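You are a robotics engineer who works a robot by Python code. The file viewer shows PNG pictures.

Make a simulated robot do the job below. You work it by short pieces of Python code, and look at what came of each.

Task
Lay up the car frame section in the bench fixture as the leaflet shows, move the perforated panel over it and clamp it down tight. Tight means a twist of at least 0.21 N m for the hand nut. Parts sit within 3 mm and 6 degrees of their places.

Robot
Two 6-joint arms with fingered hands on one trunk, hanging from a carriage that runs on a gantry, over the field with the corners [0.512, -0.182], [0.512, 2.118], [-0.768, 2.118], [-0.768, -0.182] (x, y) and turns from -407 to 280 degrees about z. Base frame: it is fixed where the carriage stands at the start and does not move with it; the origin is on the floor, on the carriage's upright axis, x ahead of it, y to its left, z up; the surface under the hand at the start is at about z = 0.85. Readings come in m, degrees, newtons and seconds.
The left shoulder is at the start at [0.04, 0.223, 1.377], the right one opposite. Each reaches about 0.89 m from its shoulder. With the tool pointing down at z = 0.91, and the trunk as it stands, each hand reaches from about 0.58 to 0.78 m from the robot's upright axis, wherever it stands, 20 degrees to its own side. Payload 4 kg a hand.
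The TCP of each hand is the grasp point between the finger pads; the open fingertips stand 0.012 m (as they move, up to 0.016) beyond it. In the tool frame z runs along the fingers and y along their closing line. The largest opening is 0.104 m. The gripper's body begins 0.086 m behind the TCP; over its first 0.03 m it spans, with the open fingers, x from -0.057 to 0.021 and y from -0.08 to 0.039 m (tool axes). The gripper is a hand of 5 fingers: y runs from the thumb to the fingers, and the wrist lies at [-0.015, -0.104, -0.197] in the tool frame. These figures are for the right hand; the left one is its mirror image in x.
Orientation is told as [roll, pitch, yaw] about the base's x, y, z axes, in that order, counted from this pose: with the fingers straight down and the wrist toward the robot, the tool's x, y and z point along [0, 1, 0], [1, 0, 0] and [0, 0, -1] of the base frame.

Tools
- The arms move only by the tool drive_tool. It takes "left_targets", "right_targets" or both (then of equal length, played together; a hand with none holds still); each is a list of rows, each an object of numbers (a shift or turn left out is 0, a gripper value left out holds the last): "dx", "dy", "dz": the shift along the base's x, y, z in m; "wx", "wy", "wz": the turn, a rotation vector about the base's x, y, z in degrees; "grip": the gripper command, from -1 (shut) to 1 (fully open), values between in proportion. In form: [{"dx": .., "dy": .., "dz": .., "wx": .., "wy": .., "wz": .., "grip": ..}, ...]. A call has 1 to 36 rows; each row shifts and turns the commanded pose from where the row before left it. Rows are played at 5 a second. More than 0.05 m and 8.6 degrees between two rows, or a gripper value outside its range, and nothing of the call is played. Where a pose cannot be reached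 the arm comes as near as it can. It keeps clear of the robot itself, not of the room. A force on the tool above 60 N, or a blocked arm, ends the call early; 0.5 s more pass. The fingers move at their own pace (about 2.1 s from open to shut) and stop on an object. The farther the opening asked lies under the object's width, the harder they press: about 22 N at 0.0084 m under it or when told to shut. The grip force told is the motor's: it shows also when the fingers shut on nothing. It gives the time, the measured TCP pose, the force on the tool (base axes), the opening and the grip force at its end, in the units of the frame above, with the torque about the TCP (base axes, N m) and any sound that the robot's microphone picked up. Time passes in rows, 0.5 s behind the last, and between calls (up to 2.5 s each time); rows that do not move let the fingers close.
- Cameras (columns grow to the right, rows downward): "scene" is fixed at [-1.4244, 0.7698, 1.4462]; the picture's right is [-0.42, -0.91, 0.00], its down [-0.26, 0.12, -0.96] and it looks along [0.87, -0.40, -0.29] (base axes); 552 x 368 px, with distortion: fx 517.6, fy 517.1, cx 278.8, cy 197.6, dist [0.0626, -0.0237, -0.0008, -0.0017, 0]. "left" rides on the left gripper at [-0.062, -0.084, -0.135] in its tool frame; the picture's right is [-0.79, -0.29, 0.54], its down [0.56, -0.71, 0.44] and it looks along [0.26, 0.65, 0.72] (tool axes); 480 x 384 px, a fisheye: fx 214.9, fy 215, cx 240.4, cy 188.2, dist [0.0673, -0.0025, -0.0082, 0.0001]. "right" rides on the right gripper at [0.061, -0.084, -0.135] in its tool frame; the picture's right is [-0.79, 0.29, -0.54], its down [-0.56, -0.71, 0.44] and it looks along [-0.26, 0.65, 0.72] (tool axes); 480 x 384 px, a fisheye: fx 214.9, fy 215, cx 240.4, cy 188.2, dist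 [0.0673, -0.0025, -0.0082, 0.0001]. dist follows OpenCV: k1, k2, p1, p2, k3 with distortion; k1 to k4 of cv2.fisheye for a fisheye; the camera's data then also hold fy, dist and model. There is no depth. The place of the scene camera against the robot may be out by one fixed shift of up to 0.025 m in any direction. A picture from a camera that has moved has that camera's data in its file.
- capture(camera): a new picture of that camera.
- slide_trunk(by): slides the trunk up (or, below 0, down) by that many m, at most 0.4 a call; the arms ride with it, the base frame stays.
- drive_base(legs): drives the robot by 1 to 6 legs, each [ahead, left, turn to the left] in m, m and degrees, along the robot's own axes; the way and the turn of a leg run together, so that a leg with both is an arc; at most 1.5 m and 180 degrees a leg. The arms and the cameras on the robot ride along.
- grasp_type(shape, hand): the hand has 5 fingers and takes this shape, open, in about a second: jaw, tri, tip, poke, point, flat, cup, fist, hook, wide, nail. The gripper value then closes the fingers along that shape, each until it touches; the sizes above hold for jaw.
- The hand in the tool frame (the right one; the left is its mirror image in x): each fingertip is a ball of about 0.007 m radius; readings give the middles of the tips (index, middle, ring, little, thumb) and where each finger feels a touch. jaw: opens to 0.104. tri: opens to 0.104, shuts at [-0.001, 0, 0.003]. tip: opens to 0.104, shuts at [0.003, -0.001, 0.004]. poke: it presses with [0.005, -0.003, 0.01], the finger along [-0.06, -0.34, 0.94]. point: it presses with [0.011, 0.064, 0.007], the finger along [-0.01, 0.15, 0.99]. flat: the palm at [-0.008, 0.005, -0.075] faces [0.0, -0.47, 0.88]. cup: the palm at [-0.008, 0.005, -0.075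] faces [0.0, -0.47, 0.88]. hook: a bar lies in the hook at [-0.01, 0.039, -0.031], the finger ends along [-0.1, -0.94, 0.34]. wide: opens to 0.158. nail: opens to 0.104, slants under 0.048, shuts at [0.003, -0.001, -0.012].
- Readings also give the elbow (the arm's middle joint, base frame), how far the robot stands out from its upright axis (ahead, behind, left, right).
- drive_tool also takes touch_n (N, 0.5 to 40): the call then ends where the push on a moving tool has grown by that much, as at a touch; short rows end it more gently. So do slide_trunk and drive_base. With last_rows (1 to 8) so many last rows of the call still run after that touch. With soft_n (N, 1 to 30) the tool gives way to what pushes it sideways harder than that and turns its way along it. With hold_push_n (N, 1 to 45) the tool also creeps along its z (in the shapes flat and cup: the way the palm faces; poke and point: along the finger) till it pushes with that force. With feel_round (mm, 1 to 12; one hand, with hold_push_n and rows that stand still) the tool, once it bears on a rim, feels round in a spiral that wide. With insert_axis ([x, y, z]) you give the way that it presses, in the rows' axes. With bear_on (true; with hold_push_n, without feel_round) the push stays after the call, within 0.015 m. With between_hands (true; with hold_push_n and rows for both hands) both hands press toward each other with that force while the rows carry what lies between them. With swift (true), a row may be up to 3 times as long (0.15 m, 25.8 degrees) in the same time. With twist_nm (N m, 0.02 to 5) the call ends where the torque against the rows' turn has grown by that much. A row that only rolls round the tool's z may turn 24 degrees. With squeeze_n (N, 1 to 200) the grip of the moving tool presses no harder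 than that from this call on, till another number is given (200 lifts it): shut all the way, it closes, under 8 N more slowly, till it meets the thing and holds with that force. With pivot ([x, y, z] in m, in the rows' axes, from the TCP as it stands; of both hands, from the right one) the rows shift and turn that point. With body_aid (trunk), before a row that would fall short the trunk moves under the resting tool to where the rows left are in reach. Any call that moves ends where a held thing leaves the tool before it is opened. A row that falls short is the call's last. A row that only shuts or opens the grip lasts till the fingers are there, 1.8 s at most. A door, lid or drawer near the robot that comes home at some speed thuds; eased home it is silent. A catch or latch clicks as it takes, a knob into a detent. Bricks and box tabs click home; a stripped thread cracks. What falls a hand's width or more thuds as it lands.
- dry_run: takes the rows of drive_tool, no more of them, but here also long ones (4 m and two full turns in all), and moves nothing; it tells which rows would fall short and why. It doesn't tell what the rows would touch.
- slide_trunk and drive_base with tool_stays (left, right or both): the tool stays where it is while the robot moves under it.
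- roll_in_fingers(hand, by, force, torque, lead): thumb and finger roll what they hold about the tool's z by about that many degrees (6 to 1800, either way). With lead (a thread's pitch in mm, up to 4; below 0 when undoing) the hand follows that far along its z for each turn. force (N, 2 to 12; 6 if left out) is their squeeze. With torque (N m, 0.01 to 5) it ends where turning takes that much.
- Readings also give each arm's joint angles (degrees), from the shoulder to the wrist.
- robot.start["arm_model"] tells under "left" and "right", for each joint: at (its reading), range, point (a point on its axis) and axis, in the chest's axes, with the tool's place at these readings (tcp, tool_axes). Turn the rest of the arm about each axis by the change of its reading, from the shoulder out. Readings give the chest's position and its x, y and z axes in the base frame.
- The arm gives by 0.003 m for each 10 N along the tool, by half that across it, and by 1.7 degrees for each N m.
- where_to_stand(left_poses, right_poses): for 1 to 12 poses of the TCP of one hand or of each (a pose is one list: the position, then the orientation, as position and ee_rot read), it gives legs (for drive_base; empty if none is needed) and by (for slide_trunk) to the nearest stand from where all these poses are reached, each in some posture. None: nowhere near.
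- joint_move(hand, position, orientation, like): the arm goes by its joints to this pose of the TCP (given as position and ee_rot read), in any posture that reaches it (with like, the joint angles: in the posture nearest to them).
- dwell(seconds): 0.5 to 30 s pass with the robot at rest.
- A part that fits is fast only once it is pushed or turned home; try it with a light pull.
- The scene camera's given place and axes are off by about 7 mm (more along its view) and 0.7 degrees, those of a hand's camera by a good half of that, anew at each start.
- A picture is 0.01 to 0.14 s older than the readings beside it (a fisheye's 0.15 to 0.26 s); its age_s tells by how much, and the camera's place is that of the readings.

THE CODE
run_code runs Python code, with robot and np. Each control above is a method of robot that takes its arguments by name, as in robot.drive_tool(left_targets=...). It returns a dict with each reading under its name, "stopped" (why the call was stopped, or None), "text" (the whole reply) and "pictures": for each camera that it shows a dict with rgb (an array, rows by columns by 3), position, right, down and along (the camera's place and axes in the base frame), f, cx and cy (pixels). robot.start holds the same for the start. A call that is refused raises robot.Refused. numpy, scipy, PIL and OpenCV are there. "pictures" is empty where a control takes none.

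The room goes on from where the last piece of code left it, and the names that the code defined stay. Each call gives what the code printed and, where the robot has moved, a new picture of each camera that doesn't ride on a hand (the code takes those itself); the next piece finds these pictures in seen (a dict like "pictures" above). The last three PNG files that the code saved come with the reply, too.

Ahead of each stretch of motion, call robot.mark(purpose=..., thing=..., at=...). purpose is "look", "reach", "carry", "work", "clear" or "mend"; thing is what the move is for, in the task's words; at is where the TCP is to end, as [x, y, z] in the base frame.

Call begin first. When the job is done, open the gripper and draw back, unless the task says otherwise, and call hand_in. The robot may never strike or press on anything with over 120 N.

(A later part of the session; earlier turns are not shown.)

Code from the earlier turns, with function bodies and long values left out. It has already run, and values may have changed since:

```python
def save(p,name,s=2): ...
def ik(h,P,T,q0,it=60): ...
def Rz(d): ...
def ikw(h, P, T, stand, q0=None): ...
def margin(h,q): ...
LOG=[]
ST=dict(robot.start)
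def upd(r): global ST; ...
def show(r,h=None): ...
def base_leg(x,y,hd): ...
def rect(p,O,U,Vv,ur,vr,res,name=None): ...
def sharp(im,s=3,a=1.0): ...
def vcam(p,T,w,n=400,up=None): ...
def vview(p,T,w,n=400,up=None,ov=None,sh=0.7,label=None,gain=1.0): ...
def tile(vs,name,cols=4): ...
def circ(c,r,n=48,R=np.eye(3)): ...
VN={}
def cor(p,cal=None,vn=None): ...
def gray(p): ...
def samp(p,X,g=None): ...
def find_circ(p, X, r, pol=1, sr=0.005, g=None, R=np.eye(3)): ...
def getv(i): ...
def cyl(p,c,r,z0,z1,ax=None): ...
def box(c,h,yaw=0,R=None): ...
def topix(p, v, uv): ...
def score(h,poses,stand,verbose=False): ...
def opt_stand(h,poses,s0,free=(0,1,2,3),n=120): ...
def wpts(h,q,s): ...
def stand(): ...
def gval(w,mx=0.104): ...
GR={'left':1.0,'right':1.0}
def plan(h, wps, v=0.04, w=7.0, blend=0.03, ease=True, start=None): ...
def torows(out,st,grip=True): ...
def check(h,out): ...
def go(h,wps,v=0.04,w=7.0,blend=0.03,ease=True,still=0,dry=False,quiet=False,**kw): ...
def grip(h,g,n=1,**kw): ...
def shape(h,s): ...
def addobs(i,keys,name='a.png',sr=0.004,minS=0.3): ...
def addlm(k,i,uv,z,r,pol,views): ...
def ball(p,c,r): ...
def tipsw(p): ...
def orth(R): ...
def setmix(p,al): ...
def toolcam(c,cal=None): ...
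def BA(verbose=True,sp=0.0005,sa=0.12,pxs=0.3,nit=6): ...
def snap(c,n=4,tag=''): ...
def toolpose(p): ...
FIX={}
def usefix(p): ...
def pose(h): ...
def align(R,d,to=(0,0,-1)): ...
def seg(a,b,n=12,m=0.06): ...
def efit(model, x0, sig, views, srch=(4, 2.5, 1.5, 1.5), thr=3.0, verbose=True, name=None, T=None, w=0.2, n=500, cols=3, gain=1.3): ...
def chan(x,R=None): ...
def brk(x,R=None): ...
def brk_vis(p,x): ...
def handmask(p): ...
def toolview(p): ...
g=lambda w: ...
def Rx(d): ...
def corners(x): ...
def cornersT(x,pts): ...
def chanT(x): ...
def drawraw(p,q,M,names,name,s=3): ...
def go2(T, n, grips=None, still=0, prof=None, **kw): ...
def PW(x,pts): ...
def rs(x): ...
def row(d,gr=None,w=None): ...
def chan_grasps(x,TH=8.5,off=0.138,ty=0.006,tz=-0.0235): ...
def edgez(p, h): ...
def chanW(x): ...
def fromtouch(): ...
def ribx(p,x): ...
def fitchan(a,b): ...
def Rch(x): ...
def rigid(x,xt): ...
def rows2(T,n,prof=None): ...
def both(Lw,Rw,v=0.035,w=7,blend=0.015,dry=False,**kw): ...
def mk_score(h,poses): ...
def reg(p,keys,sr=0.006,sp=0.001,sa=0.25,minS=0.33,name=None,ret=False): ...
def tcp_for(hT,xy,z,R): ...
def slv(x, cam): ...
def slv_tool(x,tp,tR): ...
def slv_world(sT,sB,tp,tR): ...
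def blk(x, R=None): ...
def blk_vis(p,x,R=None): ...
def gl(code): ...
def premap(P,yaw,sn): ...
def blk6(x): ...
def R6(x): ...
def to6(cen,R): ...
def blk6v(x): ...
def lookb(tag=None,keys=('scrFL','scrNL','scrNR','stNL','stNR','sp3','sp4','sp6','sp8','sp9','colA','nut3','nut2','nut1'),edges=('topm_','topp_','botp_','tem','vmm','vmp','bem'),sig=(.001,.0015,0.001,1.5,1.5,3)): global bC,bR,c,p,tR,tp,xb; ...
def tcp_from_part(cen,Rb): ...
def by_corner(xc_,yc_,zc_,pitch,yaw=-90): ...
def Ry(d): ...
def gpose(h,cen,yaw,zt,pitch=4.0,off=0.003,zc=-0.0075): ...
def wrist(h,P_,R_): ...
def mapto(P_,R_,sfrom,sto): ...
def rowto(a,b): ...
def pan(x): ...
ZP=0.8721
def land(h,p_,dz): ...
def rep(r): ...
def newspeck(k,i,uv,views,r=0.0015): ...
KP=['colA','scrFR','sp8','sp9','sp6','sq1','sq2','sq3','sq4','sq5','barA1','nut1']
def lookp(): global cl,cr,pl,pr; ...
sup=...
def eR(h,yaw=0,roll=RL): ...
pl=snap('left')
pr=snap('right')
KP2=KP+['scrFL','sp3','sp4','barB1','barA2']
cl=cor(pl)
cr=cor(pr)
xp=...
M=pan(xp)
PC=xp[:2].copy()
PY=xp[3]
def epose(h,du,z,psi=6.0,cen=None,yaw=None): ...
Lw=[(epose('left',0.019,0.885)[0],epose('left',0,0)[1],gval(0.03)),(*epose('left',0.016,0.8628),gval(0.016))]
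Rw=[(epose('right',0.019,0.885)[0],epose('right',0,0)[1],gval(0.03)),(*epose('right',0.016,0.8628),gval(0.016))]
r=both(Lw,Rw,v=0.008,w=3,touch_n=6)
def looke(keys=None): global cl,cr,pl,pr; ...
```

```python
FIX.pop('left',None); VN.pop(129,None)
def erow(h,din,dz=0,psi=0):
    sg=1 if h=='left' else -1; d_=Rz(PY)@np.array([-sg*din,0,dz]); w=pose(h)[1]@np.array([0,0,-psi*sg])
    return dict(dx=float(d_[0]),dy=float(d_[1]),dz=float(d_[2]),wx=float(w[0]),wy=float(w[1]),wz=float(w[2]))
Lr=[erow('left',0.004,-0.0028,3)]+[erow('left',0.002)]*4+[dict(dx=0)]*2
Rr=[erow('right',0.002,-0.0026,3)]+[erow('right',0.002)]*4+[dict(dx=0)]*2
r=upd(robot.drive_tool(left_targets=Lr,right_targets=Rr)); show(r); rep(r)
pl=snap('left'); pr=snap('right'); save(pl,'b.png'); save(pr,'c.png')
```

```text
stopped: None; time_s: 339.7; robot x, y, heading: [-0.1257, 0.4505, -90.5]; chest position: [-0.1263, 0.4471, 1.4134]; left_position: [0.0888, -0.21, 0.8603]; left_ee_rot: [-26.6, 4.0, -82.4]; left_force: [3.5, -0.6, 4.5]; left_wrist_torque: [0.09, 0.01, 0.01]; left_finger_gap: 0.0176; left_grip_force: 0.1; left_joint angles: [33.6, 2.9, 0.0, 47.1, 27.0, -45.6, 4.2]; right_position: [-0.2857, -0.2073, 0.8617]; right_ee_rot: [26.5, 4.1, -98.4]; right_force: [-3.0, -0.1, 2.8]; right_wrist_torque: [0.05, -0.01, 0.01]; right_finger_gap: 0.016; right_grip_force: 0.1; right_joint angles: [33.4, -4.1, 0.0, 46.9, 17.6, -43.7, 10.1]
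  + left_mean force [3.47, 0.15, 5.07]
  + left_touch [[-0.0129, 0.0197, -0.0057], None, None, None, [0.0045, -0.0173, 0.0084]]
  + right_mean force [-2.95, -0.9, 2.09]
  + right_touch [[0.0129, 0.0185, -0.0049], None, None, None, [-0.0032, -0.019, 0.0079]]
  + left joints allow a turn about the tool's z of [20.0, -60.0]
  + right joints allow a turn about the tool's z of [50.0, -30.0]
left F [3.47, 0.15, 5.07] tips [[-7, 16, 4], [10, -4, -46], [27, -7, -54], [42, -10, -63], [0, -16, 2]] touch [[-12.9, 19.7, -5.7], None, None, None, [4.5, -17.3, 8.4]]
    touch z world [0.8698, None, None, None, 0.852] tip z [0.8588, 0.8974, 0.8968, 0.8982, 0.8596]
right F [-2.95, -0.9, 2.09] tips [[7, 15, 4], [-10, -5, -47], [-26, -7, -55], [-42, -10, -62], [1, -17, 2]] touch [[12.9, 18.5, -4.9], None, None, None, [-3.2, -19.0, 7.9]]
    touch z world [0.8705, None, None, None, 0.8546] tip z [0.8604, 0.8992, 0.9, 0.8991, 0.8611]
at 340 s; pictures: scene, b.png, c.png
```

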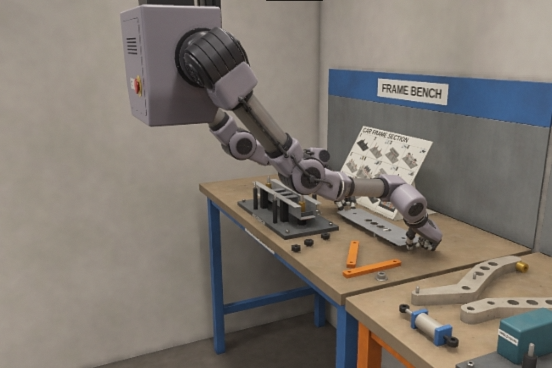

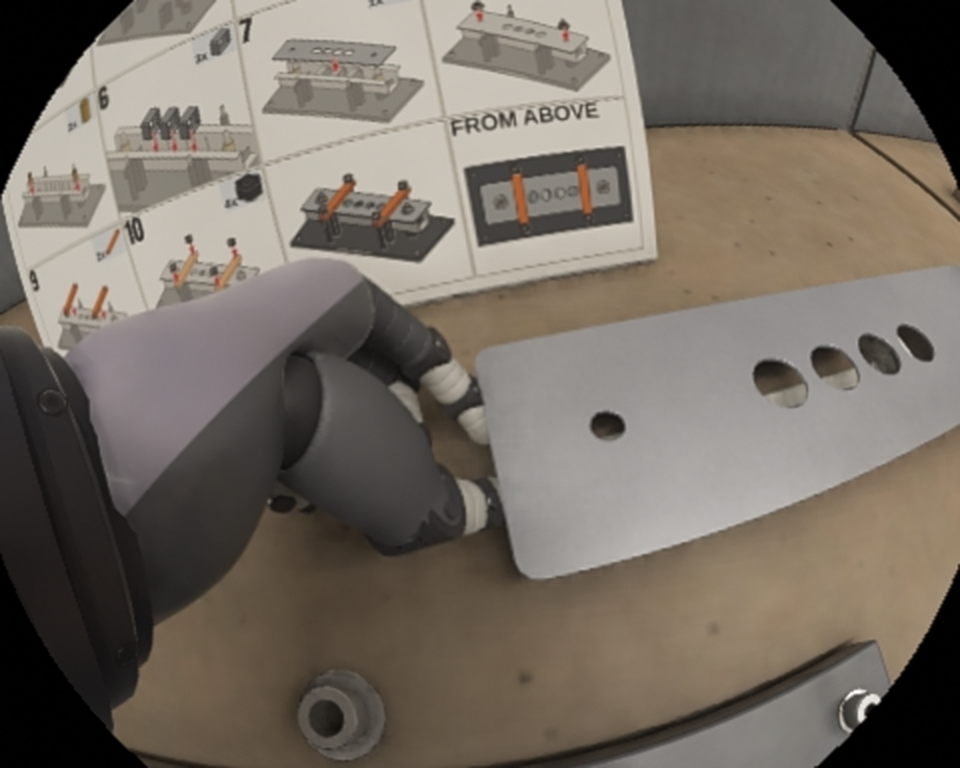

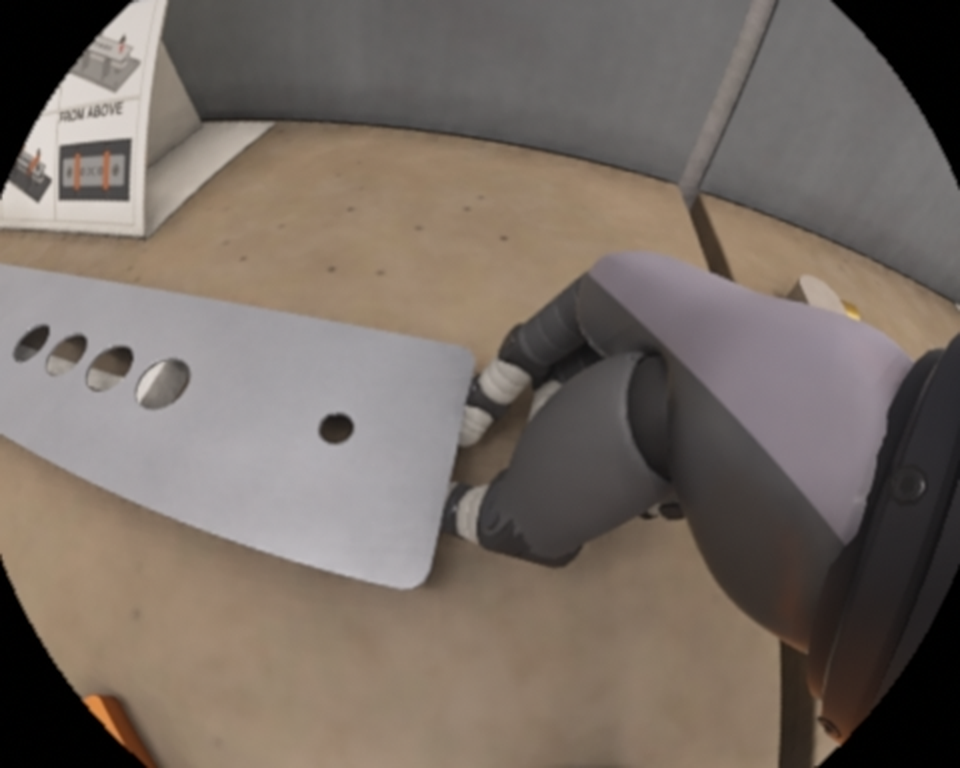

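```python
Lr=[erow('left',0.0012,0.001),erow('left',0.0012,0.001)]+[dict(dx=0)]*3
Rr=[erow('right',0.0012,0.0005),erow('right',0.0012,0.0005)]+[dict(dx=0)]*3
r=upd(robot.drive_tool(left_targets=Lr,right_targets=Rr)); show(r); rep(r)
```

```text
stopped: None; time_s: 340.8; robot x, y, heading: [-0.1257, 0.4505, -90.5]; chest position: [-0.1264, 0.4475, 1.4134]; left_position: [0.0879, -0.2086, 0.8604]; left_ee_rot: [-26.4, 3.9, -82.3]; left_force: [7.3, -0.6, 0.0]; left_wrist_torque: [0.03, 0.05, 0.04]; left_finger_gap: 0.0154; left_grip_force: 0.0; left_joint angles: [33.4, 2.7, 0.0, 47.6, 26.5, -45.7, 4.6]; right_position: [-0.2846, -0.2075, 0.8623]; right_ee_rot: [26.3, 4.2, -98.5]; right_force: [-6.6, 0.8, 2.8]; right_wrist_torque: [0.1, -0.06, -0.03]; right_finger_gap: 0.018; right_grip_force: 0.0; right_joint angles: [33.4, -4.2, 0.0, 46.9, 17.3, -43.7, 10.4]
  + left_mean force [7.34, -0.7, -0.53]
  + left_touch [[-0.0125, 0.0195, -0.0042], None, None, None, [-0.0003, -0.0189, 0.0032]]
  + right_mean force [-6.52, -0.23, 2.19]
  + right_touch [[0.0117, 0.0198, -0.0049], None, None, None, [-0.0012, -0.0184, 0.0038]]
  + left joints allow a turn about the tool's z of [20.0, -60.0]
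  + right joints allow a turn about the tool's z of [50.0, -30.0]
left F [7.34, -0.7, -0.53] tips [[-7, 14, 5], [10, -4, -46], [27, -7, -54], [42, -10, -63], [-1, -16, 4]] touch [[-12.5, 19.5, -4.2], None, None, None, [-0.3, -18.9, 3.2]]
    touch z world [0.8684, None, None, None, 0.859] tip z [0.8585, 0.8976, 0.897, 0.8985, 0.8587]
right F [-6.52, -0.23, 2.19] tips [[7, 16, 4], [-10, -5, -47], [-26, -7, -55], [-42, -10, -62], [-1, -16, 3]] touch [[11.7, 19.8, -4.9], None, None, None, [-1.2, -18.4, 3.8]]
    touch z world [0.8704, None, None, None, 0.8597] tip z [0.861, 0.8999, 0.9008, 0.8999, 0.8602]
at 341 s; pictures: scene
```

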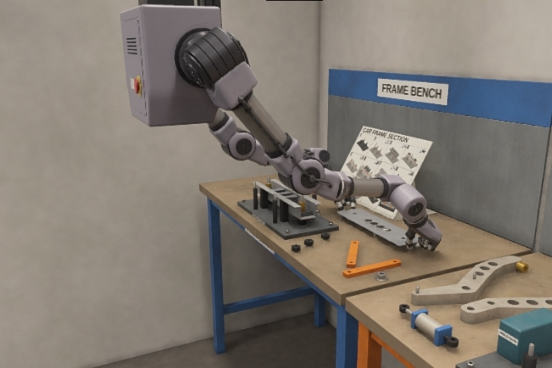

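```python
robot.mark(purpose="carry", thing="perforated panel", at=[0.358,0.003,0.936])
r=upd(robot.drive_tool(left_targets=[erow('left',0.0016)],right_targets=[erow('right',0.0016)])); rep(r)
r=upd(robot.slide_trunk(by=0.008,touch_n=25)); show(r); rep(r)
pl=snap('left'); pr=snap('right'); save(pl,'b.png'); save(pr,'c.png')
```

```text
left F [9.8, -1.3, 1.4] tips [[-7, 14, 5], [10, -4, -46], [27, -7, -54], [42, -10, -63], [-1, -16, 4]] touch [[-12.0, 17.9, -4.5], None, None, None, [-1.0, -19.0, 3.4]]
    touch z world [0.8689, None, None, None, 0.8595] tip z [0.8589, 0.898, 0.8974, 0.899, 0.8591]
right F [-9.1, 0.0, 1.9] tips [[7, 16, 4], [-10, -5, -47], [-26, -7, -55], [-42, -10, -62], [-1, -16, 3]] touch [[12.0, 20.1, -6.7], None, None, None, [-1.1, -18.9, 2.7]]
    touch z world [0.8721, None, None, None, 0.8608] tip z [0.861, 0.8999, 0.9008, 0.8999, 0.8602]
stopped: None; time_s: 342.8; robot x, y, heading: [-0.1257, 0.4505, -90.5]; chest position: [-0.1271, 0.4485, 1.4203]; left_position: [0.0855, -0.2064, 0.8677]; left_ee_rot: [-26.5, 4.0, -82.3]; left_force: [9.4, 0.3, -2.5]; left_wrist_torque: [0.02, 0.06, 0.02]; left_finger_gap: 0.015; left_grip_force: 2.0; left_joint angles: [33.1, 2.6, 0.0, 47.9, 26.3, -45.6, 4.8]; right_position: [-0.2834, -0.2046, 0.868]; right_ee_rot: [26.3, 4.2, -98.6]; right_force: [-9.9, 0.7, -2.0]; right_wrist_torque: [-0.02, -0.05, -0.05]; right_finger_gap: 0.0144; right_grip_force: 0.7; right_joint angles: [33.1, -4.2, 0.0, 46.9, 17.1, -43.4, 10.4]
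  + left_touch [[-0.0119, 0.0146, -0.0075], None, None, None, [-0.0046, -0.0161, -0.0035]]
  + right_touch [[0.0115, 0.0167, -0.0049], None, None, None, [0.0048, -0.0158, -0.0035]]
left F [9.4, 0.3, -2.5] tips [[-6, 9, 3], [10, -4, -52], [26, -7, -60], [42, -10, -65], [1, -12, 2]] touch [[-11.9, 14.6, -7.5], None, None, None, [-4.6, -16.1, -3.5]]
    touch z world [0.8787, None, None, None, 0.874] tip z [0.8672, 0.9103, 0.9101, 0.9075, 0.8664]
right F [-9.9, 0.7, -2.0] tips [[6, 11, 3], [-10, -4, -52], [-26, -7, -60], [-41, -8, -65], [-1, -12, 2]] touch [[11.5, 16.7, -4.9], None, None, None, [4.8, -15.8, -3.5]]
    touch z world [0.8762, None, None, None, 0.8744] tip z [0.8675, 0.9099, 0.9104, 0.9084, 0.867]
at 343 s; pictures: scene, b.png, c.png
```

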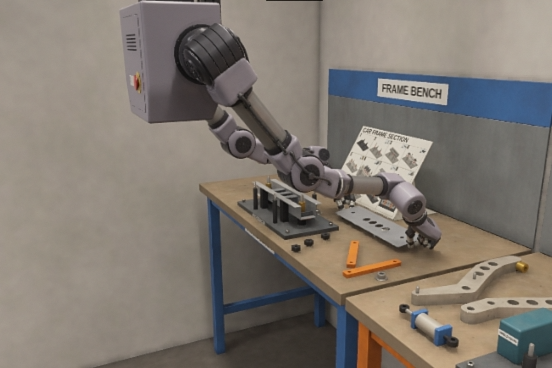

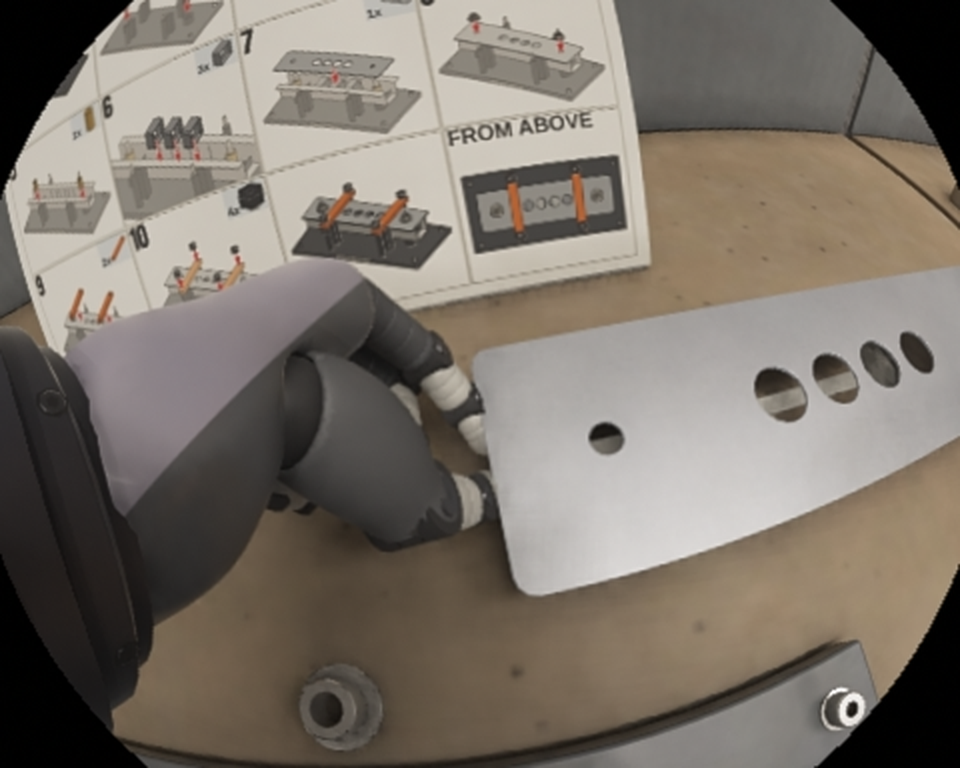

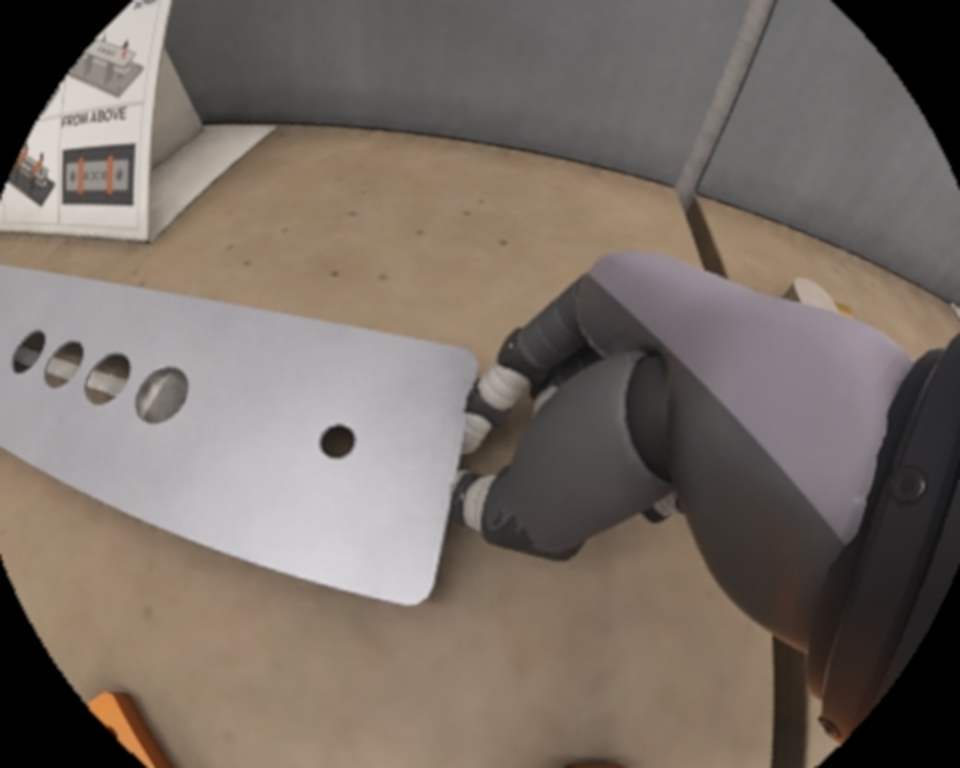

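```python
print(ST['time_s']); r=robot.capture(camera='left'); upd(r); print(r['time_s']); rep(ST)
KP2=[k for k in KP2 if k!='colA']
looke()
xp2=efit(pan,[PC[0],PC[1]+0.002,0.878,PY,-6,0],[.002,.004,.003,1,4,0.5],[(cl,['Nc','Fc','hL','L','b0','b1','b2','b3']),(cr,['Nc','Fc','hR','R','b0','b1','b2','b3'])],srch=(4,2.5,1.5,1.2))
M=pan(xp2)
tile([vview(cl,xp2[:3]+[0.1,0,0],0.3,800,ov=[M[k] for k in('N','F','L','R','hL','hR')]+[(k,(255,0,0)) for k in sup],gain=1.3),vview(cr,xp2[:3]-[0.1,0,0],0.3,800,ov=[M[k] for k in('N','F','L','R','hL','hR')]+[(k,(255,0,0)) for k in sup],gain=1.3)],'a.png',2)
```

```text
342.8
Traceback (most recent call last):
  File "code188", line 2, in <module>
    print(ST['time_s']); r=robot.capture(camera='left'); upd(r); print(r['time_s']); rep(ST)
                                                                       ~^^^^^^^^^^
KeyError: 'time_s'
at 343 s; pictures: none, as the robot has not moved
```

```python
LOG.pop()
KP2=[k for k in KP2 if k!='colA']
looke()
xp2=efit(pan,[PC[0],PC[1]+0.002,0.878,PY,-6,0],[.002,.004,.003,1,4,0.5],[(cl,['Nc','Fc','hL','L','b0','b1','b2','b3']),(cr,['Nc','Fc','hR','R','b0','b1','b2','b3'])],srch=(4,2.5,1.5,1.2))
M=pan(xp2)
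tile([vview(cl,xp2[:3]+[0.1,0,0],0.3,800,ov=[M[k] for k in('N','F','L','R','hL','hR')]+[(k,(255,0,0)) for k in sup],gain=1.3),vview(cr,xp2[:3]-[0.1,0,0],0.3,800,ov=[M[k] for k in('N','F','L','R','hL','hR')]+[(k,(255,0,0)) for k in sup],gain=1.3)],'a.png',2)
```

```text
reg 135 [ 0.8   0.46  0.09  0.   -0.01  0.01] {'sp8': 0.1}
reg 136 [-0.37 -0.33 -0.27 -0.01  0.01 -0.  ] {'sq5': 0.0}
true pose [ 0.0857 -0.2064  0.8677] [-26.4676   4.0758 -82.291 ] read [0.0855, -0.2064, 0.8677] [-26.5, 4.0, -82.3]
true pose [-0.2842 -0.206   0.867 ] [ 26.2387   4.2425 -98.6133] read [-0.2834, -0.2046, 0.868] [26.3, 4.2, -98.6]
fit [-0.0997 -0.1997  0.876  -0.4069 -7.6314  0.0805] n 285 med px 0.16
at 343 s; pictures: a.png
```

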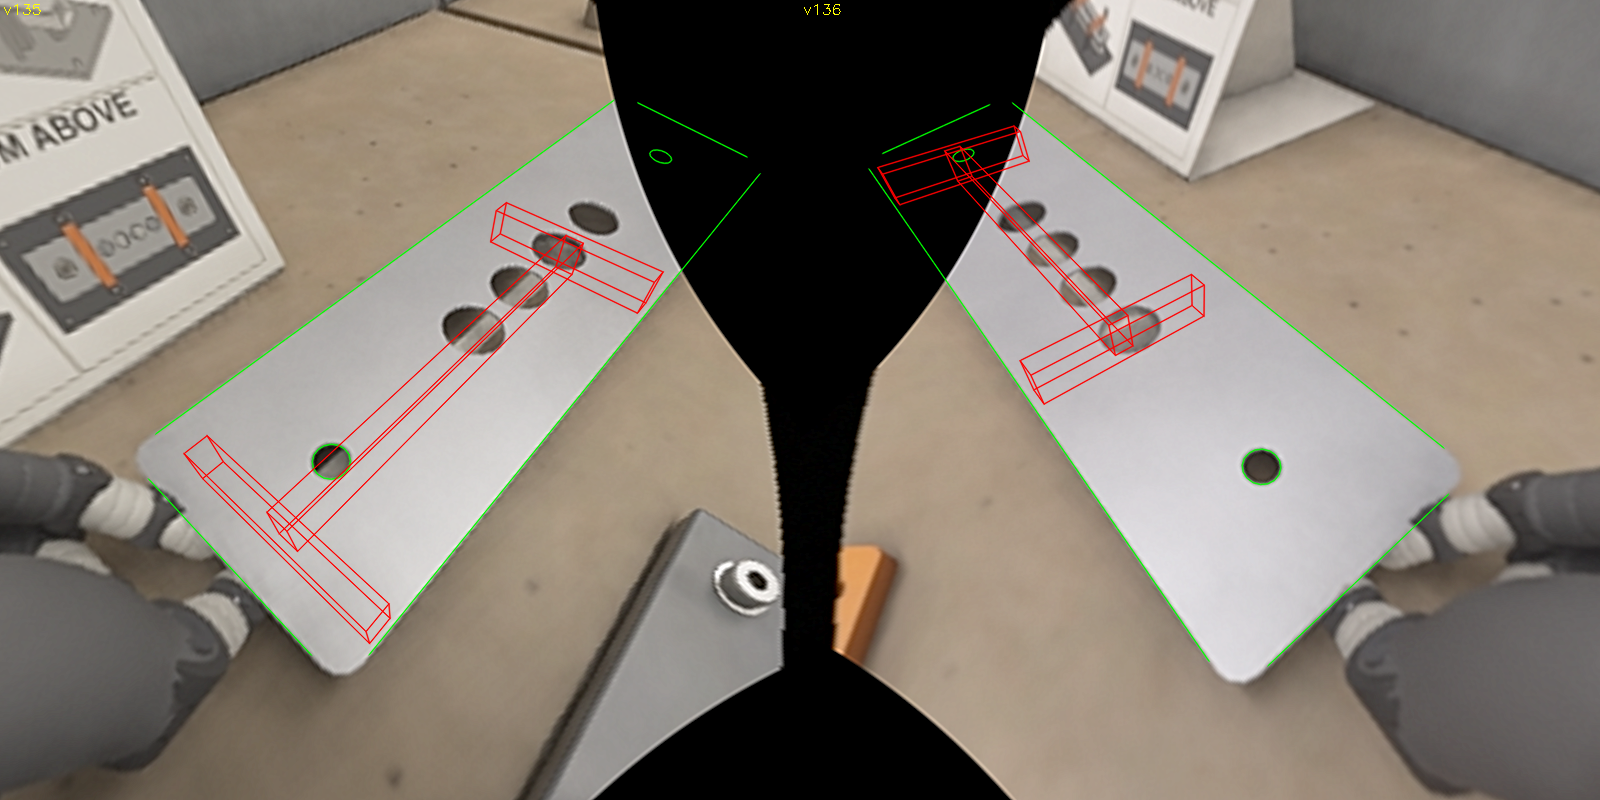

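```python
robot.mark(purpose="mend", thing="perforated panel", at=[0.088,-0.2,0.8615])
r=upd(robot.slide_trunk(by=-0.0058,touch_n=25)); rep(r)
def erow2(h,din=0,dv=0,dz=0,psi=0,roll=0,grip=None):
    sg=1 if h=='left' else -1; d_=Rz(PY)@np.array([-sg*din,dv,dz]); w=pose(h)[1]@np.array([0,0,-psi*sg])+Rz(PY)@np.array([0,sg*roll,0])
    o=dict(dx=float(d_[0]),dy=float(d_[1]),dz=float(d_[2]),wx=float(w[0]),wy=float(w[1]),wz=float(w[2]))
    if grip is not None: o['grip']=grip
    return o
rows={h:[erow2(h,-0.005),erow2(h,-0.005),erow2(h,0,0.003,0,0,2,gval(0.024)),erow2(h,0,0.003,0,0,2),dict(dx=0),dict(dx=0)] for h in('left','right')}
r=upd(robot.drive_tool(left_targets=rows['left'],right_targets=rows['right'])); GR['left']=GR['right']=gval(0.024); show(r); rep(r)
looke()
xp=efit(pan,[xp2[0],xp2[1],0.872,PY,0,0],[.002,.003,.001,1,0.3,0.2],[(cl,['Nc','Fc','hL','L','b0','b1','b2','b3']),(cr,['Nc','Fc','hR','R','b0','b1','b2','b3'])],srch=(4,2.5,1.5,1.2))
PC=xp[:2].copy(); PY=xp[3]
for h,p_ in(('left',pl),('right',pr)):
    tp_,tR_=toolpose(p_); print(h,[ (Rz(-PY)@(tp_+tR_@t-[*PC,ZP])*1000).round(1).tolist() for t in p_['tips'][[0,4]]])
```

```text
left F [9.0, 0.2, -1.5] tips [[-7, 13, 3], [10, -3, -49], [25, -7, -58], [42, -10, -64], [2, -13, 1]] touch [[-11.8, 18.3, -6.1], None, None, None, [-6.1, -18.9, -4.8]]
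    touch z world [0.8724, None, None, None, 0.8713] tip z [0.8627, 0.9024, 0.9046, 0.9025, 0.862]
right F [-9.3, 0.6, -0.6] tips [[7, 13, 4], [-10, -4, -48], [-26, -7, -56], [-42, -9, -63], [-1, -14, 2]] touch [[12.2, 19.1, -5.0], None, None, None, [2.0, -18.2, 0.0]]
    touch z world [0.8712, None, None, None, 0.865] tip z [0.8616, 0.9013, 0.9016, 0.901, 0.8617]
stopped: None; time_s: 345.4; robot x, y, heading: [-0.1257, 0.4505, -90.5]; chest position: [-0.1264, 0.4476, 1.4146]; left_position: [0.0917, -0.2025, 0.8636]; left_ee_rot: [-30.8, 4.5, -82.6]; left_force: [-0.7, 0.3, 0.1]; left_wrist_torque: [0.0, -0.01, 0.03]; left_finger_gap: 0.0235; left_grip_force: 0.1; left_joint angles: [32.8, 4.8, 0.0, 48.0, 34.0, -46.7, 2.2]; right_position: [-0.2907, -0.2008, 0.8637]; right_ee_rot: [30.9, 4.8, -98.2]; right_force: [-0.2, 0.2, 0.8]; right_wrist_torque: [0.0, -0.02, 0.0]; right_finger_gap: 0.0247; right_grip_force: 0.0; right_joint angles: [32.2, -2.0, 0.0, 48.7, 25.2, -44.8, 7.6]
  + left_mean force [-0.15, -0.01, -0.13]
  + right_mean force [0.29, -0.04, 0.29]
  + left joints allow a turn about the tool's z of [20.0, -60.0]
  + right joints allow a turn about the tool's z of [60.0, -30.0]
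left F [-0.15, -0.01, -0.13] tips [[-7, 19, 4], [10, -4, -47], [25, -7, -55], [42, -11, -62], [0, -20, 3]] touch []
    touch z world [] tip z [0.8624, 0.899, 0.8987, 0.8957, 0.8625]
right F [0.29, -0.04, 0.29] tips [[6, 18, 4], [-10, -4, -47], [-26, -7, -56], [-42, -9, -62], [-1, -20, 2]] touch []
    touch z world [] tip z [0.8618, 0.899, 0.8988, 0.8955, 0.8626]
no landmarks
reg 138 [-1.17  0.01 -0.74 -0.02  0.03  0.03] {'sq5': 0.1}
true pose [ 0.0911 -0.2029  0.8635] [-30.7881   4.501  -82.618 ] read [0.0917, -0.2025, 0.8636] [-30.8, 4.5, -82.6]
true pose [-0.291  -0.201   0.8629] [ 30.7583   4.7275 -98.1803] read [-0.2907, -0.2008, 0.8637] [30.9, 4.8, -98.2]
fit [-0.1    -0.2021  0.8721 -0.3909 -0.3676  0.1352] n 295 med px 0.21
left [[185.8, -18.9, -9.8], [186.4, 20.4, -9.7]]
right [[-186.0, -19.0, -11.1], [-188.1, 19.7, -10.3]]
at 345 s; pictures: scene
```

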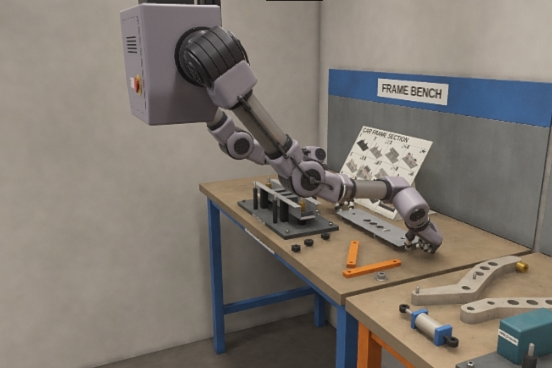

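```python
robot.mark(purpose="carry", thing="perforated panel", at=[0.358,0.003,0.936])
rows={h:[erow2(h,0.003,0,-0.001),erow2(h,0.003),erow2(h,0.0025),erow2(h,0.0025),dict(dx=0),dict(dx=0)] for h in('left','right')}
r=upd(robot.drive_tool(left_targets=rows['left'],right_targets=rows['right'])); show(r); rep(r)
r=upd(robot.slide_trunk(by=0.010,touch_n=25)); show(r); rep(r)
looke()
xp2=efit(pan,[PC[0],PC[1],0.881,PY,0,0],[.002,.004,.003,1,4,0.5],[(cl,['Nc','Fc','hL','L','b0','b1','b2','b3']),(cr,['Nc','Fc','hR','R','b0','b1','b2','b3'])],srch=(4,2.5,1.5,1.2))
save(pl,'b.png'); save(pr,'c.png')
```

```text
stopped: None; time_s: 347.1; robot x, y, heading: [-0.1257, 0.4505, -90.5]; chest position: [-0.1264, 0.4479, 1.4145]; left_position: [0.0868, -0.2006, 0.8611]; left_ee_rot: [-30.5, 4.7, -82.5]; left_force: [9.5, -0.9, -1.9]; left_wrist_torque: [0.03, 0.07, 0.03]; left_finger_gap: 0.0259; left_grip_force: 0.0; left_joint angles: [32.2, 4.0, 0.0, 48.6, 32.5, -46.5, 3.1]; right_position: [-0.2831, -0.201, 0.8625]; right_ee_rot: [30.6, 4.8, -98.3]; right_force: [-10.5, 0.2, -1.3]; right_wrist_torque: [0.0, -0.06, 0.0]; right_finger_gap: 0.0219; right_grip_force: 0.0; right_joint angles: [32.0, -2.8, 0.0, 48.6, 23.9, -44.4, 8.3]
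  + left_mean force [9.34, -0.2, -1.13]
  + left_touch [[-0.0127, 0.024, -0.0062], None, None, None, [-0.0025, -0.024, -0.0023]]
  + right_mean force [-9.2, 0.42, 0.09]
  + right_touch [[0.0131, 0.0237, -0.0048], None, None, None, [0.0017, -0.0224, -0.0008]]
  + left joints allow a turn about the tool's z of [20.0, -60.0]
  + right joints allow a turn about the tool's z of [60.0, -30.0]
left F [9.34, -0.2, -1.13] tips [[-7, 18, 4], [10, -4, -47], [25, -7, -55], [42, -11, -62], [2, -19, 3]] touch [[-12.7, 24.0, -6.2], None, None, None, [-2.5, -24.0, -2.3]]
    touch z world [0.8709, None, None, None, 0.8663] tip z [0.8596, 0.8967, 0.8964, 0.8936, 0.8597]
right F [-9.2, 0.42, 0.09] tips [[7, 19, 5], [-10, -4, -47], [-26, -7, -56], [-42, -9, -62], [-1, -20, 3]] touch [[13.1, 23.7, -4.8], None, None, None, [1.7, -22.4, -0.8]]
    touch z world [0.8713, None, None, None, 0.8659] tip z [0.8599, 0.898, 0.8979, 0.8946, 0.861]
stopped: None; time_s: 348.5; robot x, y, heading: [-0.1257, 0.4505, -90.5]; chest position: [-0.1261, 0.4492, 1.4239]; left_position: [0.086, -0.2006, 0.8701]; left_ee_rot: [-30.5, 4.4, -82.4]; left_force: [8.6, 0.0, -3.2]; left_wrist_torque: [-0.04, 0.05, 0.07]; left_finger_gap: 0.0205; left_grip_force: 0.8; left_joint angles: [32.2, 4.0, 0.0, 48.6, 32.5, -46.2, 3.2]; right_position: [-0.2839, -0.1996, 0.8711]; right_ee_rot: [30.7, 4.8, -98.5]; right_force: [-8.4, -0.8, -2.9]; right_wrist_torque: [0.01, -0.07, -0.11]; right_finger_gap: 0.0207; right_grip_force: 2.2; right_joint angles: [31.9, -2.9, 0.0, 48.7, 23.7, -44.3, 8.5]
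  + left_touch [[-0.0138, 0.0225, -0.0057], None, None, None, [-0.0047, -0.022, -0.0057]]
  + right_touch [[0.0129, 0.0186, -0.0066], None, None, None, [0.0051, -0.018, -0.0057]]
left F [8.6, 0.0, -3.2] tips [[-6, 15, 4], [10, -4, -51], [26, -7, -58], [42, -9, -65], [2, -17, 3]] touch [[-13.8, 22.5, -5.7], None, None, None, [-4.7, -22.0, -5.7]]
    touch z world [0.8803, None, None, None, 0.8791] tip z [0.8688, 0.9092, 0.9077, 0.9056, 0.868]
right F [-8.4, -0.8, -2.9] tips [[7, 13, 3], [-10, -3, -51], [-26, -7, -60], [-42, -10, -66], [-1, -13, 1]] touch [[12.9, 18.6, -6.6], None, None, None, [5.1, -18.0, -5.7]]
    touch z world [0.8818, None, None, None, 0.8801] tip z [0.8708, 0.9102, 0.9102, 0.9067, 0.8709]
reg 139 [-0.17  0.43  0.26  0.01  0.01 -0.01] {'scrFR': 0.0}
reg 140 [-0.44  0.21 -0.28 -0.01  0.01  0.02] {'sq5': 0.0}
true pose [ 0.0852 -0.2005  0.8708] [-30.4577   4.4742 -82.3865] read [0.086, -0.2006, 0.8701] [-30.5, 4.4, -82.4]
true pose [-0.2835 -0.1996  0.8713] [ 30.6135   4.8076 -98.3838] read [-0.2839, -0.1996, 0.8711] [30.7, 4.8, -98.5]
fit [-0.0995 -0.1975  0.8821 -0.6239 -2.3799  0.2496] n 289 med px 0.19
at 348 s; pictures: scene, b.png, c.png
```

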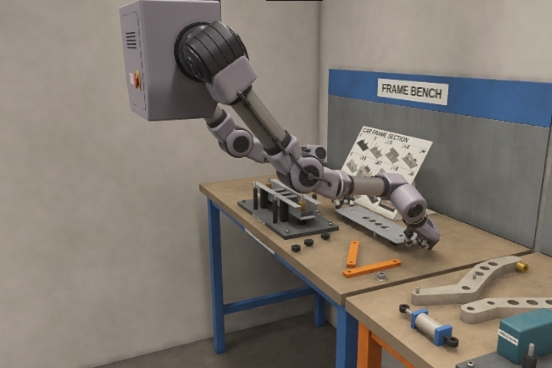

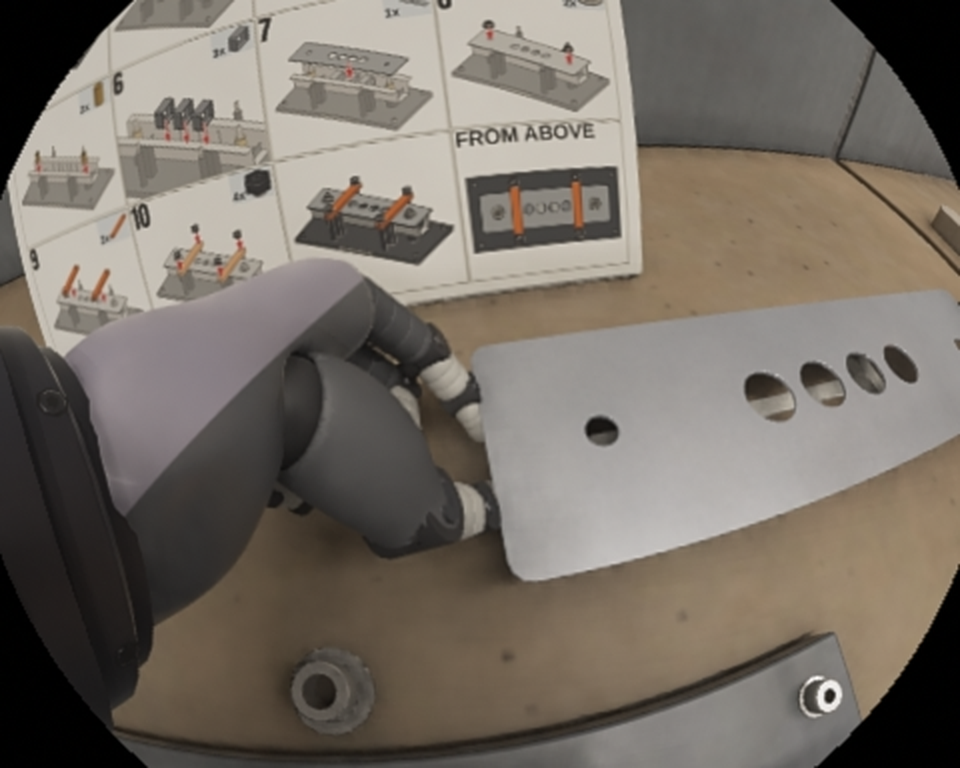

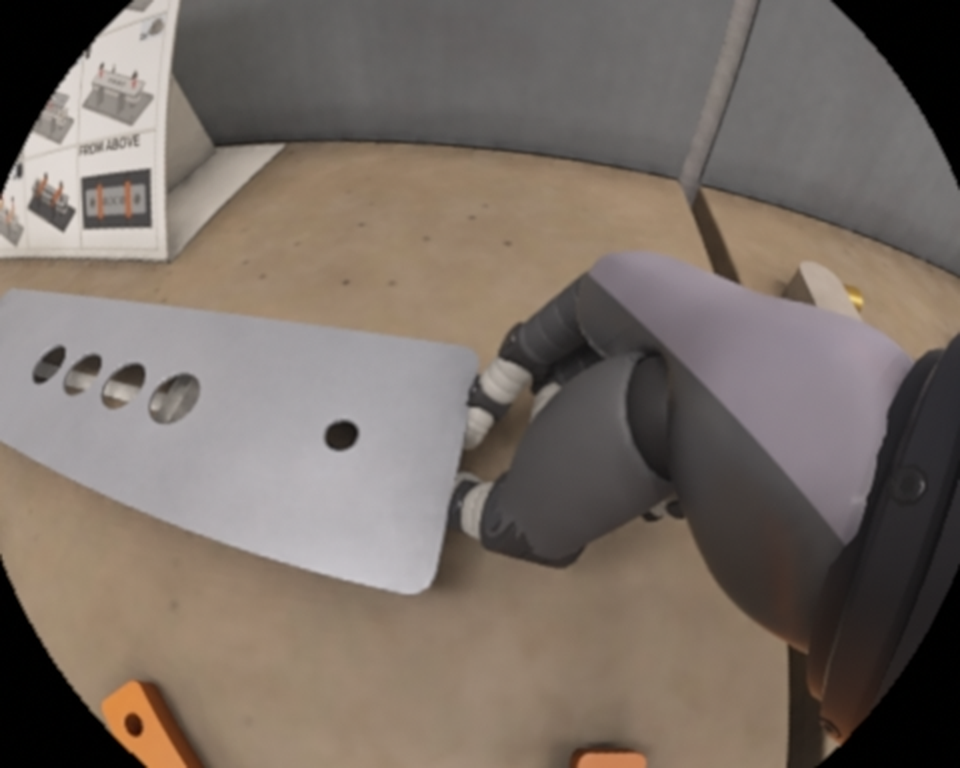

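```python
for k in range(3):
    r=upd(robot.dwell(seconds=0.8)); print(r['time_s'],r['left_finger_gap'],r['left_grip_force'],r['right_finger_gap'],r['right_grip_force']); rep(r)
looke()
xp3=efit(pan,xp2,[.002,.004,.003,1,4,0.5],[(cl,['Nc','Fc','hL','L','b0','b1','b2','b3']),(cr,['Nc','Fc','hR','R','b0','b1','b2','b3'])],srch=(4,2.5,1.5,1.2))
```

```text
349.3 0.022 0.6 0.0201 0.5
left F [8.82, 0.13, -2.89] tips [[-6, 15, 4], [9, -4, -47], [26, -7, -58], [42, -10, -63], [2, -17, 1]] touch [[-12.1, 22.1, -6.0], None, None, None, [-4.6, -21.6, -4.9]]
    touch z world [0.8797, None, None, None, 0.8783] tip z [0.8688, 0.9063, 0.9069, 0.9041, 0.8692]
right F [-9.04, 0.07, -2.49] tips [[7, 16, 4], [-10, -4, -51], [-26, -7, -58], [-42, -9, -64], [-2, -17, 2]] touch [[12.3, 21.9, -6.6], None, None, None, [5.0, -21.4, -5.4]]
    touch z world [0.8811, None, None, None, 0.88] tip z [0.8703, 0.91, 0.908, 0.9047, 0.8699]
350.1 0.022 0.4 0.0217 0.4
left F [8.52, -0.23, -2.4] tips [[-6, 15, 4], [9, -4, -47], [26, -7, -58], [42, -10, -63], [1, -17, 2]] touch [[-12.2, 22.0, -6.3], None, None, None, [-4.8, -21.8, -4.7]]
    touch z world [0.88, None, None, None, 0.8782] tip z [0.8688, 0.9063, 0.9069, 0.9041, 0.8692]
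right F [-8.89, 0.0, -2.77] tips [[7, 16, 4], [-10, -5, -49], [-26, -7, -56], [-42, -10, -62], [-2, -17, 2]] touch [[11.7, 21.7, -6.2], None, None, None, [5.0, -22.1, -5.2]]
    touch z world [0.8804, None, None, None, 0.8798] tip z [0.8703, 0.9079, 0.9066, 0.9038, 0.8699]
350.9 0.022 0.2 0.0217 0.1
left F [8.28, -0.24, -2.61] tips [[-6, 15, 4], [9, -4, -47], [26, -7, -58], [42, -10, -63], [1, -17, 2]] touch [[-11.7, 22.1, -6.1], None, None, None, [-4.9, -22.0, -4.8]]
    touch z world [0.8796, None, None, None, 0.8784] tip z [0.8688, 0.9063, 0.9069, 0.9041, 0.8692]
right F [-8.67, -0.09, -2.74] tips [[7, 16, 4], [-10, -4, -48], [-26, -7, -56], [-42, -10, -62], [-2, -17, 2]] touch [[12.9, 21.2, -5.6], None, None, None, [5.5, -22.4, -4.3]]
    touch z world [0.8806, None, None, None, 0.8794] tip z [0.8703, 0.9078, 0.9066, 0.9038, 0.8699]
reg 141 [-0.25  0.46  0.33  0.01  0.01 -0.01] {'scrFR': 0.0}
reg 142 [-0.47  0.07 -0.31 -0.01  0.02  0.02] {'sq5': 0.0}
true pose [ 0.0853 -0.2005  0.8708] [-30.4564   4.4787 -82.374 ] read [0.0862, -0.2007, 0.8701] [-30.5, 4.4, -82.4]
true pose [-0.2835 -0.1997  0.8711] [ 30.6091   4.8016 -98.3917] read [-0.2839, -0.1996, 0.871] [30.7, 4.8, -98.5]
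fit [-0.0995 -0.1984  0.8817 -0.4273 -2.1721  0.1521] n 292 med px 0.20
at 351 s; pictures: scene
```

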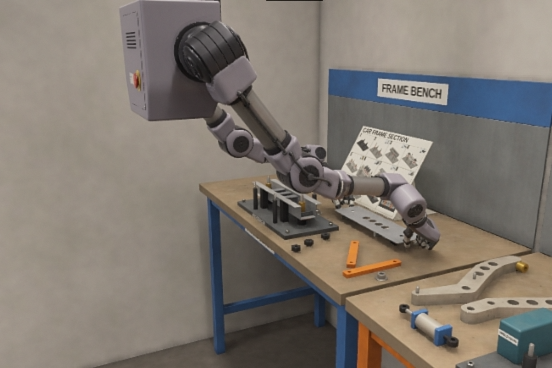

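```python
r=upd(robot.slide_trunk(by=0.122,touch_n=25)); show(r); rep(r)
```

```text
stopped: None; time_s: 359.1; robot x, y, heading: [-0.1257, 0.4505, -90.5]; chest position: [-0.1257, 0.4489, 1.5445]; left_position: [0.0843, -0.2006, 0.9938]; left_ee_rot: [-30.5, 4.5, -82.4]; left_force: [8.5, 0.7, -2.5]; left_wrist_torque: [0.01, 0.06, 0.07]; left_finger_gap: 0.0219; left_grip_force: 0.6; left_joint angles: [32.0, 4.0, 0.0, 49.0, 32.4, -46.5, 3.4]; right_position: [-0.2842, -0.1999, 0.9928]; right_ee_rot: [30.7, 4.7, -98.5]; right_force: [-8.7, 0.5, -2.7]; right_wrist_torque: [0.0, -0.1, -0.06]; right_finger_gap: 0.0218; right_grip_force: 0.1; right_joint angles: [31.8, -2.9, 0.0, 48.9, 23.6, -44.4, 8.6]
  + left_touch [[-0.0127, 0.0234, -0.0059], None, None, None, [-0.0049, -0.0234, -0.0048]]
  + right_touch [[0.0133, 0.0222, -0.0053], None, None, None, [0.0041, -0.0228, -0.0049]]
left F [8.5, 0.7, -2.5] tips [[-7, 17, 4], [9, -4, -47], [26, -7, -58], [42, -10, -63], [2, -18, 2]] touch [[-12.7, 23.4, -5.9], None, None, None, [-4.9, -23.4, -4.8]]
    touch z world [1.0035, None, None, None, 1.0022] tip z [0.9922, 1.03, 1.0306, 1.0278, 0.9924]
right F [-8.7, 0.5, -2.7] tips [[7, 16, 4], [-10, -4, -48], [-26, -7, -56], [-42, -10, -62], [-2, -17, 2]] touch [[13.3, 22.2, -5.3], None, None, None, [4.1, -22.8, -4.9]]
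    touch z world [1.0023, None, None, None, 1.001] tip z [0.9921, 1.0296, 1.0284, 1.0256, 0.9917]
at 359 s; pictures: scene
```

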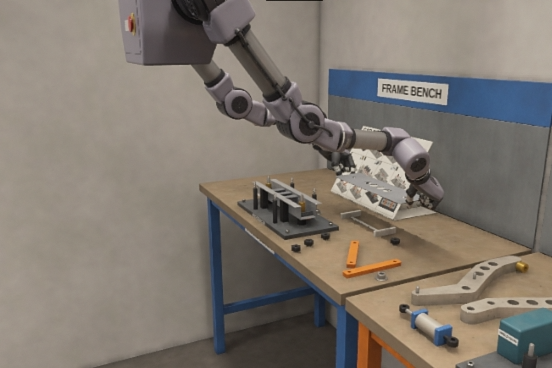

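```python
import inspect
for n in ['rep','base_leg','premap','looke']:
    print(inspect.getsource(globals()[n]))
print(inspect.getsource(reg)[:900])
print(stand(), PC, PY)
print(ST['text'][:3000])
```

```text
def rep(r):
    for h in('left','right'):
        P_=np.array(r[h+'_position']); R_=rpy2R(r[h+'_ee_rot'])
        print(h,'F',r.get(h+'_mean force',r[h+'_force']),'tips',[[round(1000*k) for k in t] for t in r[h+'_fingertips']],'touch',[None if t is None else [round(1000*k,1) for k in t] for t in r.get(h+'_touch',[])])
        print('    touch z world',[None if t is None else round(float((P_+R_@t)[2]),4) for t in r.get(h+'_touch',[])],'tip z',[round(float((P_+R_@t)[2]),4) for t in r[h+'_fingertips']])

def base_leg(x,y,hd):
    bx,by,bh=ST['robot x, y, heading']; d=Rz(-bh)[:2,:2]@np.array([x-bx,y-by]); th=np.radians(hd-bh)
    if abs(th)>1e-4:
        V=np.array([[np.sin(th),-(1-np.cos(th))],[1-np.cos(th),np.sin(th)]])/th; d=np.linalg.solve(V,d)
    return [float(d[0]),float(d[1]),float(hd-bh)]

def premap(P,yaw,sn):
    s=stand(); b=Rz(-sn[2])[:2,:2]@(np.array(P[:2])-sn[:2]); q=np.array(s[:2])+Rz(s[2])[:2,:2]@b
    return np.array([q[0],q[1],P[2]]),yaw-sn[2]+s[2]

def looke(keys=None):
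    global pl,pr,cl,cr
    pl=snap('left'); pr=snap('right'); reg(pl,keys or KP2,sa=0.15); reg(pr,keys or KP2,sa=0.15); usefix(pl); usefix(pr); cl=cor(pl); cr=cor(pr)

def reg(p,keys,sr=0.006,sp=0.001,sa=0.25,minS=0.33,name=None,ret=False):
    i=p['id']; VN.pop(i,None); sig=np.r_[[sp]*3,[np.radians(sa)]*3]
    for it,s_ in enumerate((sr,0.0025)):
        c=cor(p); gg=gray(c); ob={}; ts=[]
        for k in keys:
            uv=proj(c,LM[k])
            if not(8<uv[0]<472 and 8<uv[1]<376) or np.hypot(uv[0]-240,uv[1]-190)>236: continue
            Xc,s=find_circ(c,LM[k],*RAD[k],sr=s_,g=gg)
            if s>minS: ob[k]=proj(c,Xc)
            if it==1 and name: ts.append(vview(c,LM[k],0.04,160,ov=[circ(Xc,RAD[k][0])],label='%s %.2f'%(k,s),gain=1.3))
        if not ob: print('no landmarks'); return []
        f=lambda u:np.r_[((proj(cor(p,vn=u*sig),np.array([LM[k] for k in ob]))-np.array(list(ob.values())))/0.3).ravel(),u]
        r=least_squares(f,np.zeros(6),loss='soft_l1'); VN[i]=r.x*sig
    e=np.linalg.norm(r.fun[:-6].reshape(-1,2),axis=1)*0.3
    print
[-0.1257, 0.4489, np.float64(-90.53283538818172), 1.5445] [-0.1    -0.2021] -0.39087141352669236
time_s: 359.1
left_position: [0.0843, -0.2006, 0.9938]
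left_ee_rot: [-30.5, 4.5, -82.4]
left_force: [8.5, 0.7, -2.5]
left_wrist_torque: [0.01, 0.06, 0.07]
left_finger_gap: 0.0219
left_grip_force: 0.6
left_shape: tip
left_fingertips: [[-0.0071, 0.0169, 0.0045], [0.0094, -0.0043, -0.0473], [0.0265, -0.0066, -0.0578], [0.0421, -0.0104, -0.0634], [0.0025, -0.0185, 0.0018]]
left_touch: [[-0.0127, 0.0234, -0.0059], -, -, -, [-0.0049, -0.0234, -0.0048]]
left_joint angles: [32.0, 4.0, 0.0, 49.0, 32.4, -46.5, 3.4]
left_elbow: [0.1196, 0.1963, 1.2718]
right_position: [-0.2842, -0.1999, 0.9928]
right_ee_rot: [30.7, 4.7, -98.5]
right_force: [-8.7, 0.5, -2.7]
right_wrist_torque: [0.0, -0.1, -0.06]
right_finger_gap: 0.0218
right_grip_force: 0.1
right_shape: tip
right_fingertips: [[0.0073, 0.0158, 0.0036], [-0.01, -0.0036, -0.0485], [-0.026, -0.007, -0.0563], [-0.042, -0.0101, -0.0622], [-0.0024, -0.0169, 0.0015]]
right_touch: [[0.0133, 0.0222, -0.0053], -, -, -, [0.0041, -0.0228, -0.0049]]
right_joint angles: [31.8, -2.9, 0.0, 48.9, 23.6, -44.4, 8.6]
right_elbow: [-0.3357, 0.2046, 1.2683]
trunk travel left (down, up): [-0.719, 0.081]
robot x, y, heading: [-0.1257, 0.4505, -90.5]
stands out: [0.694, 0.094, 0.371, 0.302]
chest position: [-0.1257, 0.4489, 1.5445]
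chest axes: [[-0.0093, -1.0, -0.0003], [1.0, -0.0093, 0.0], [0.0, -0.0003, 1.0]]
at 359 s; pictures: none, as the robot has not moved
```

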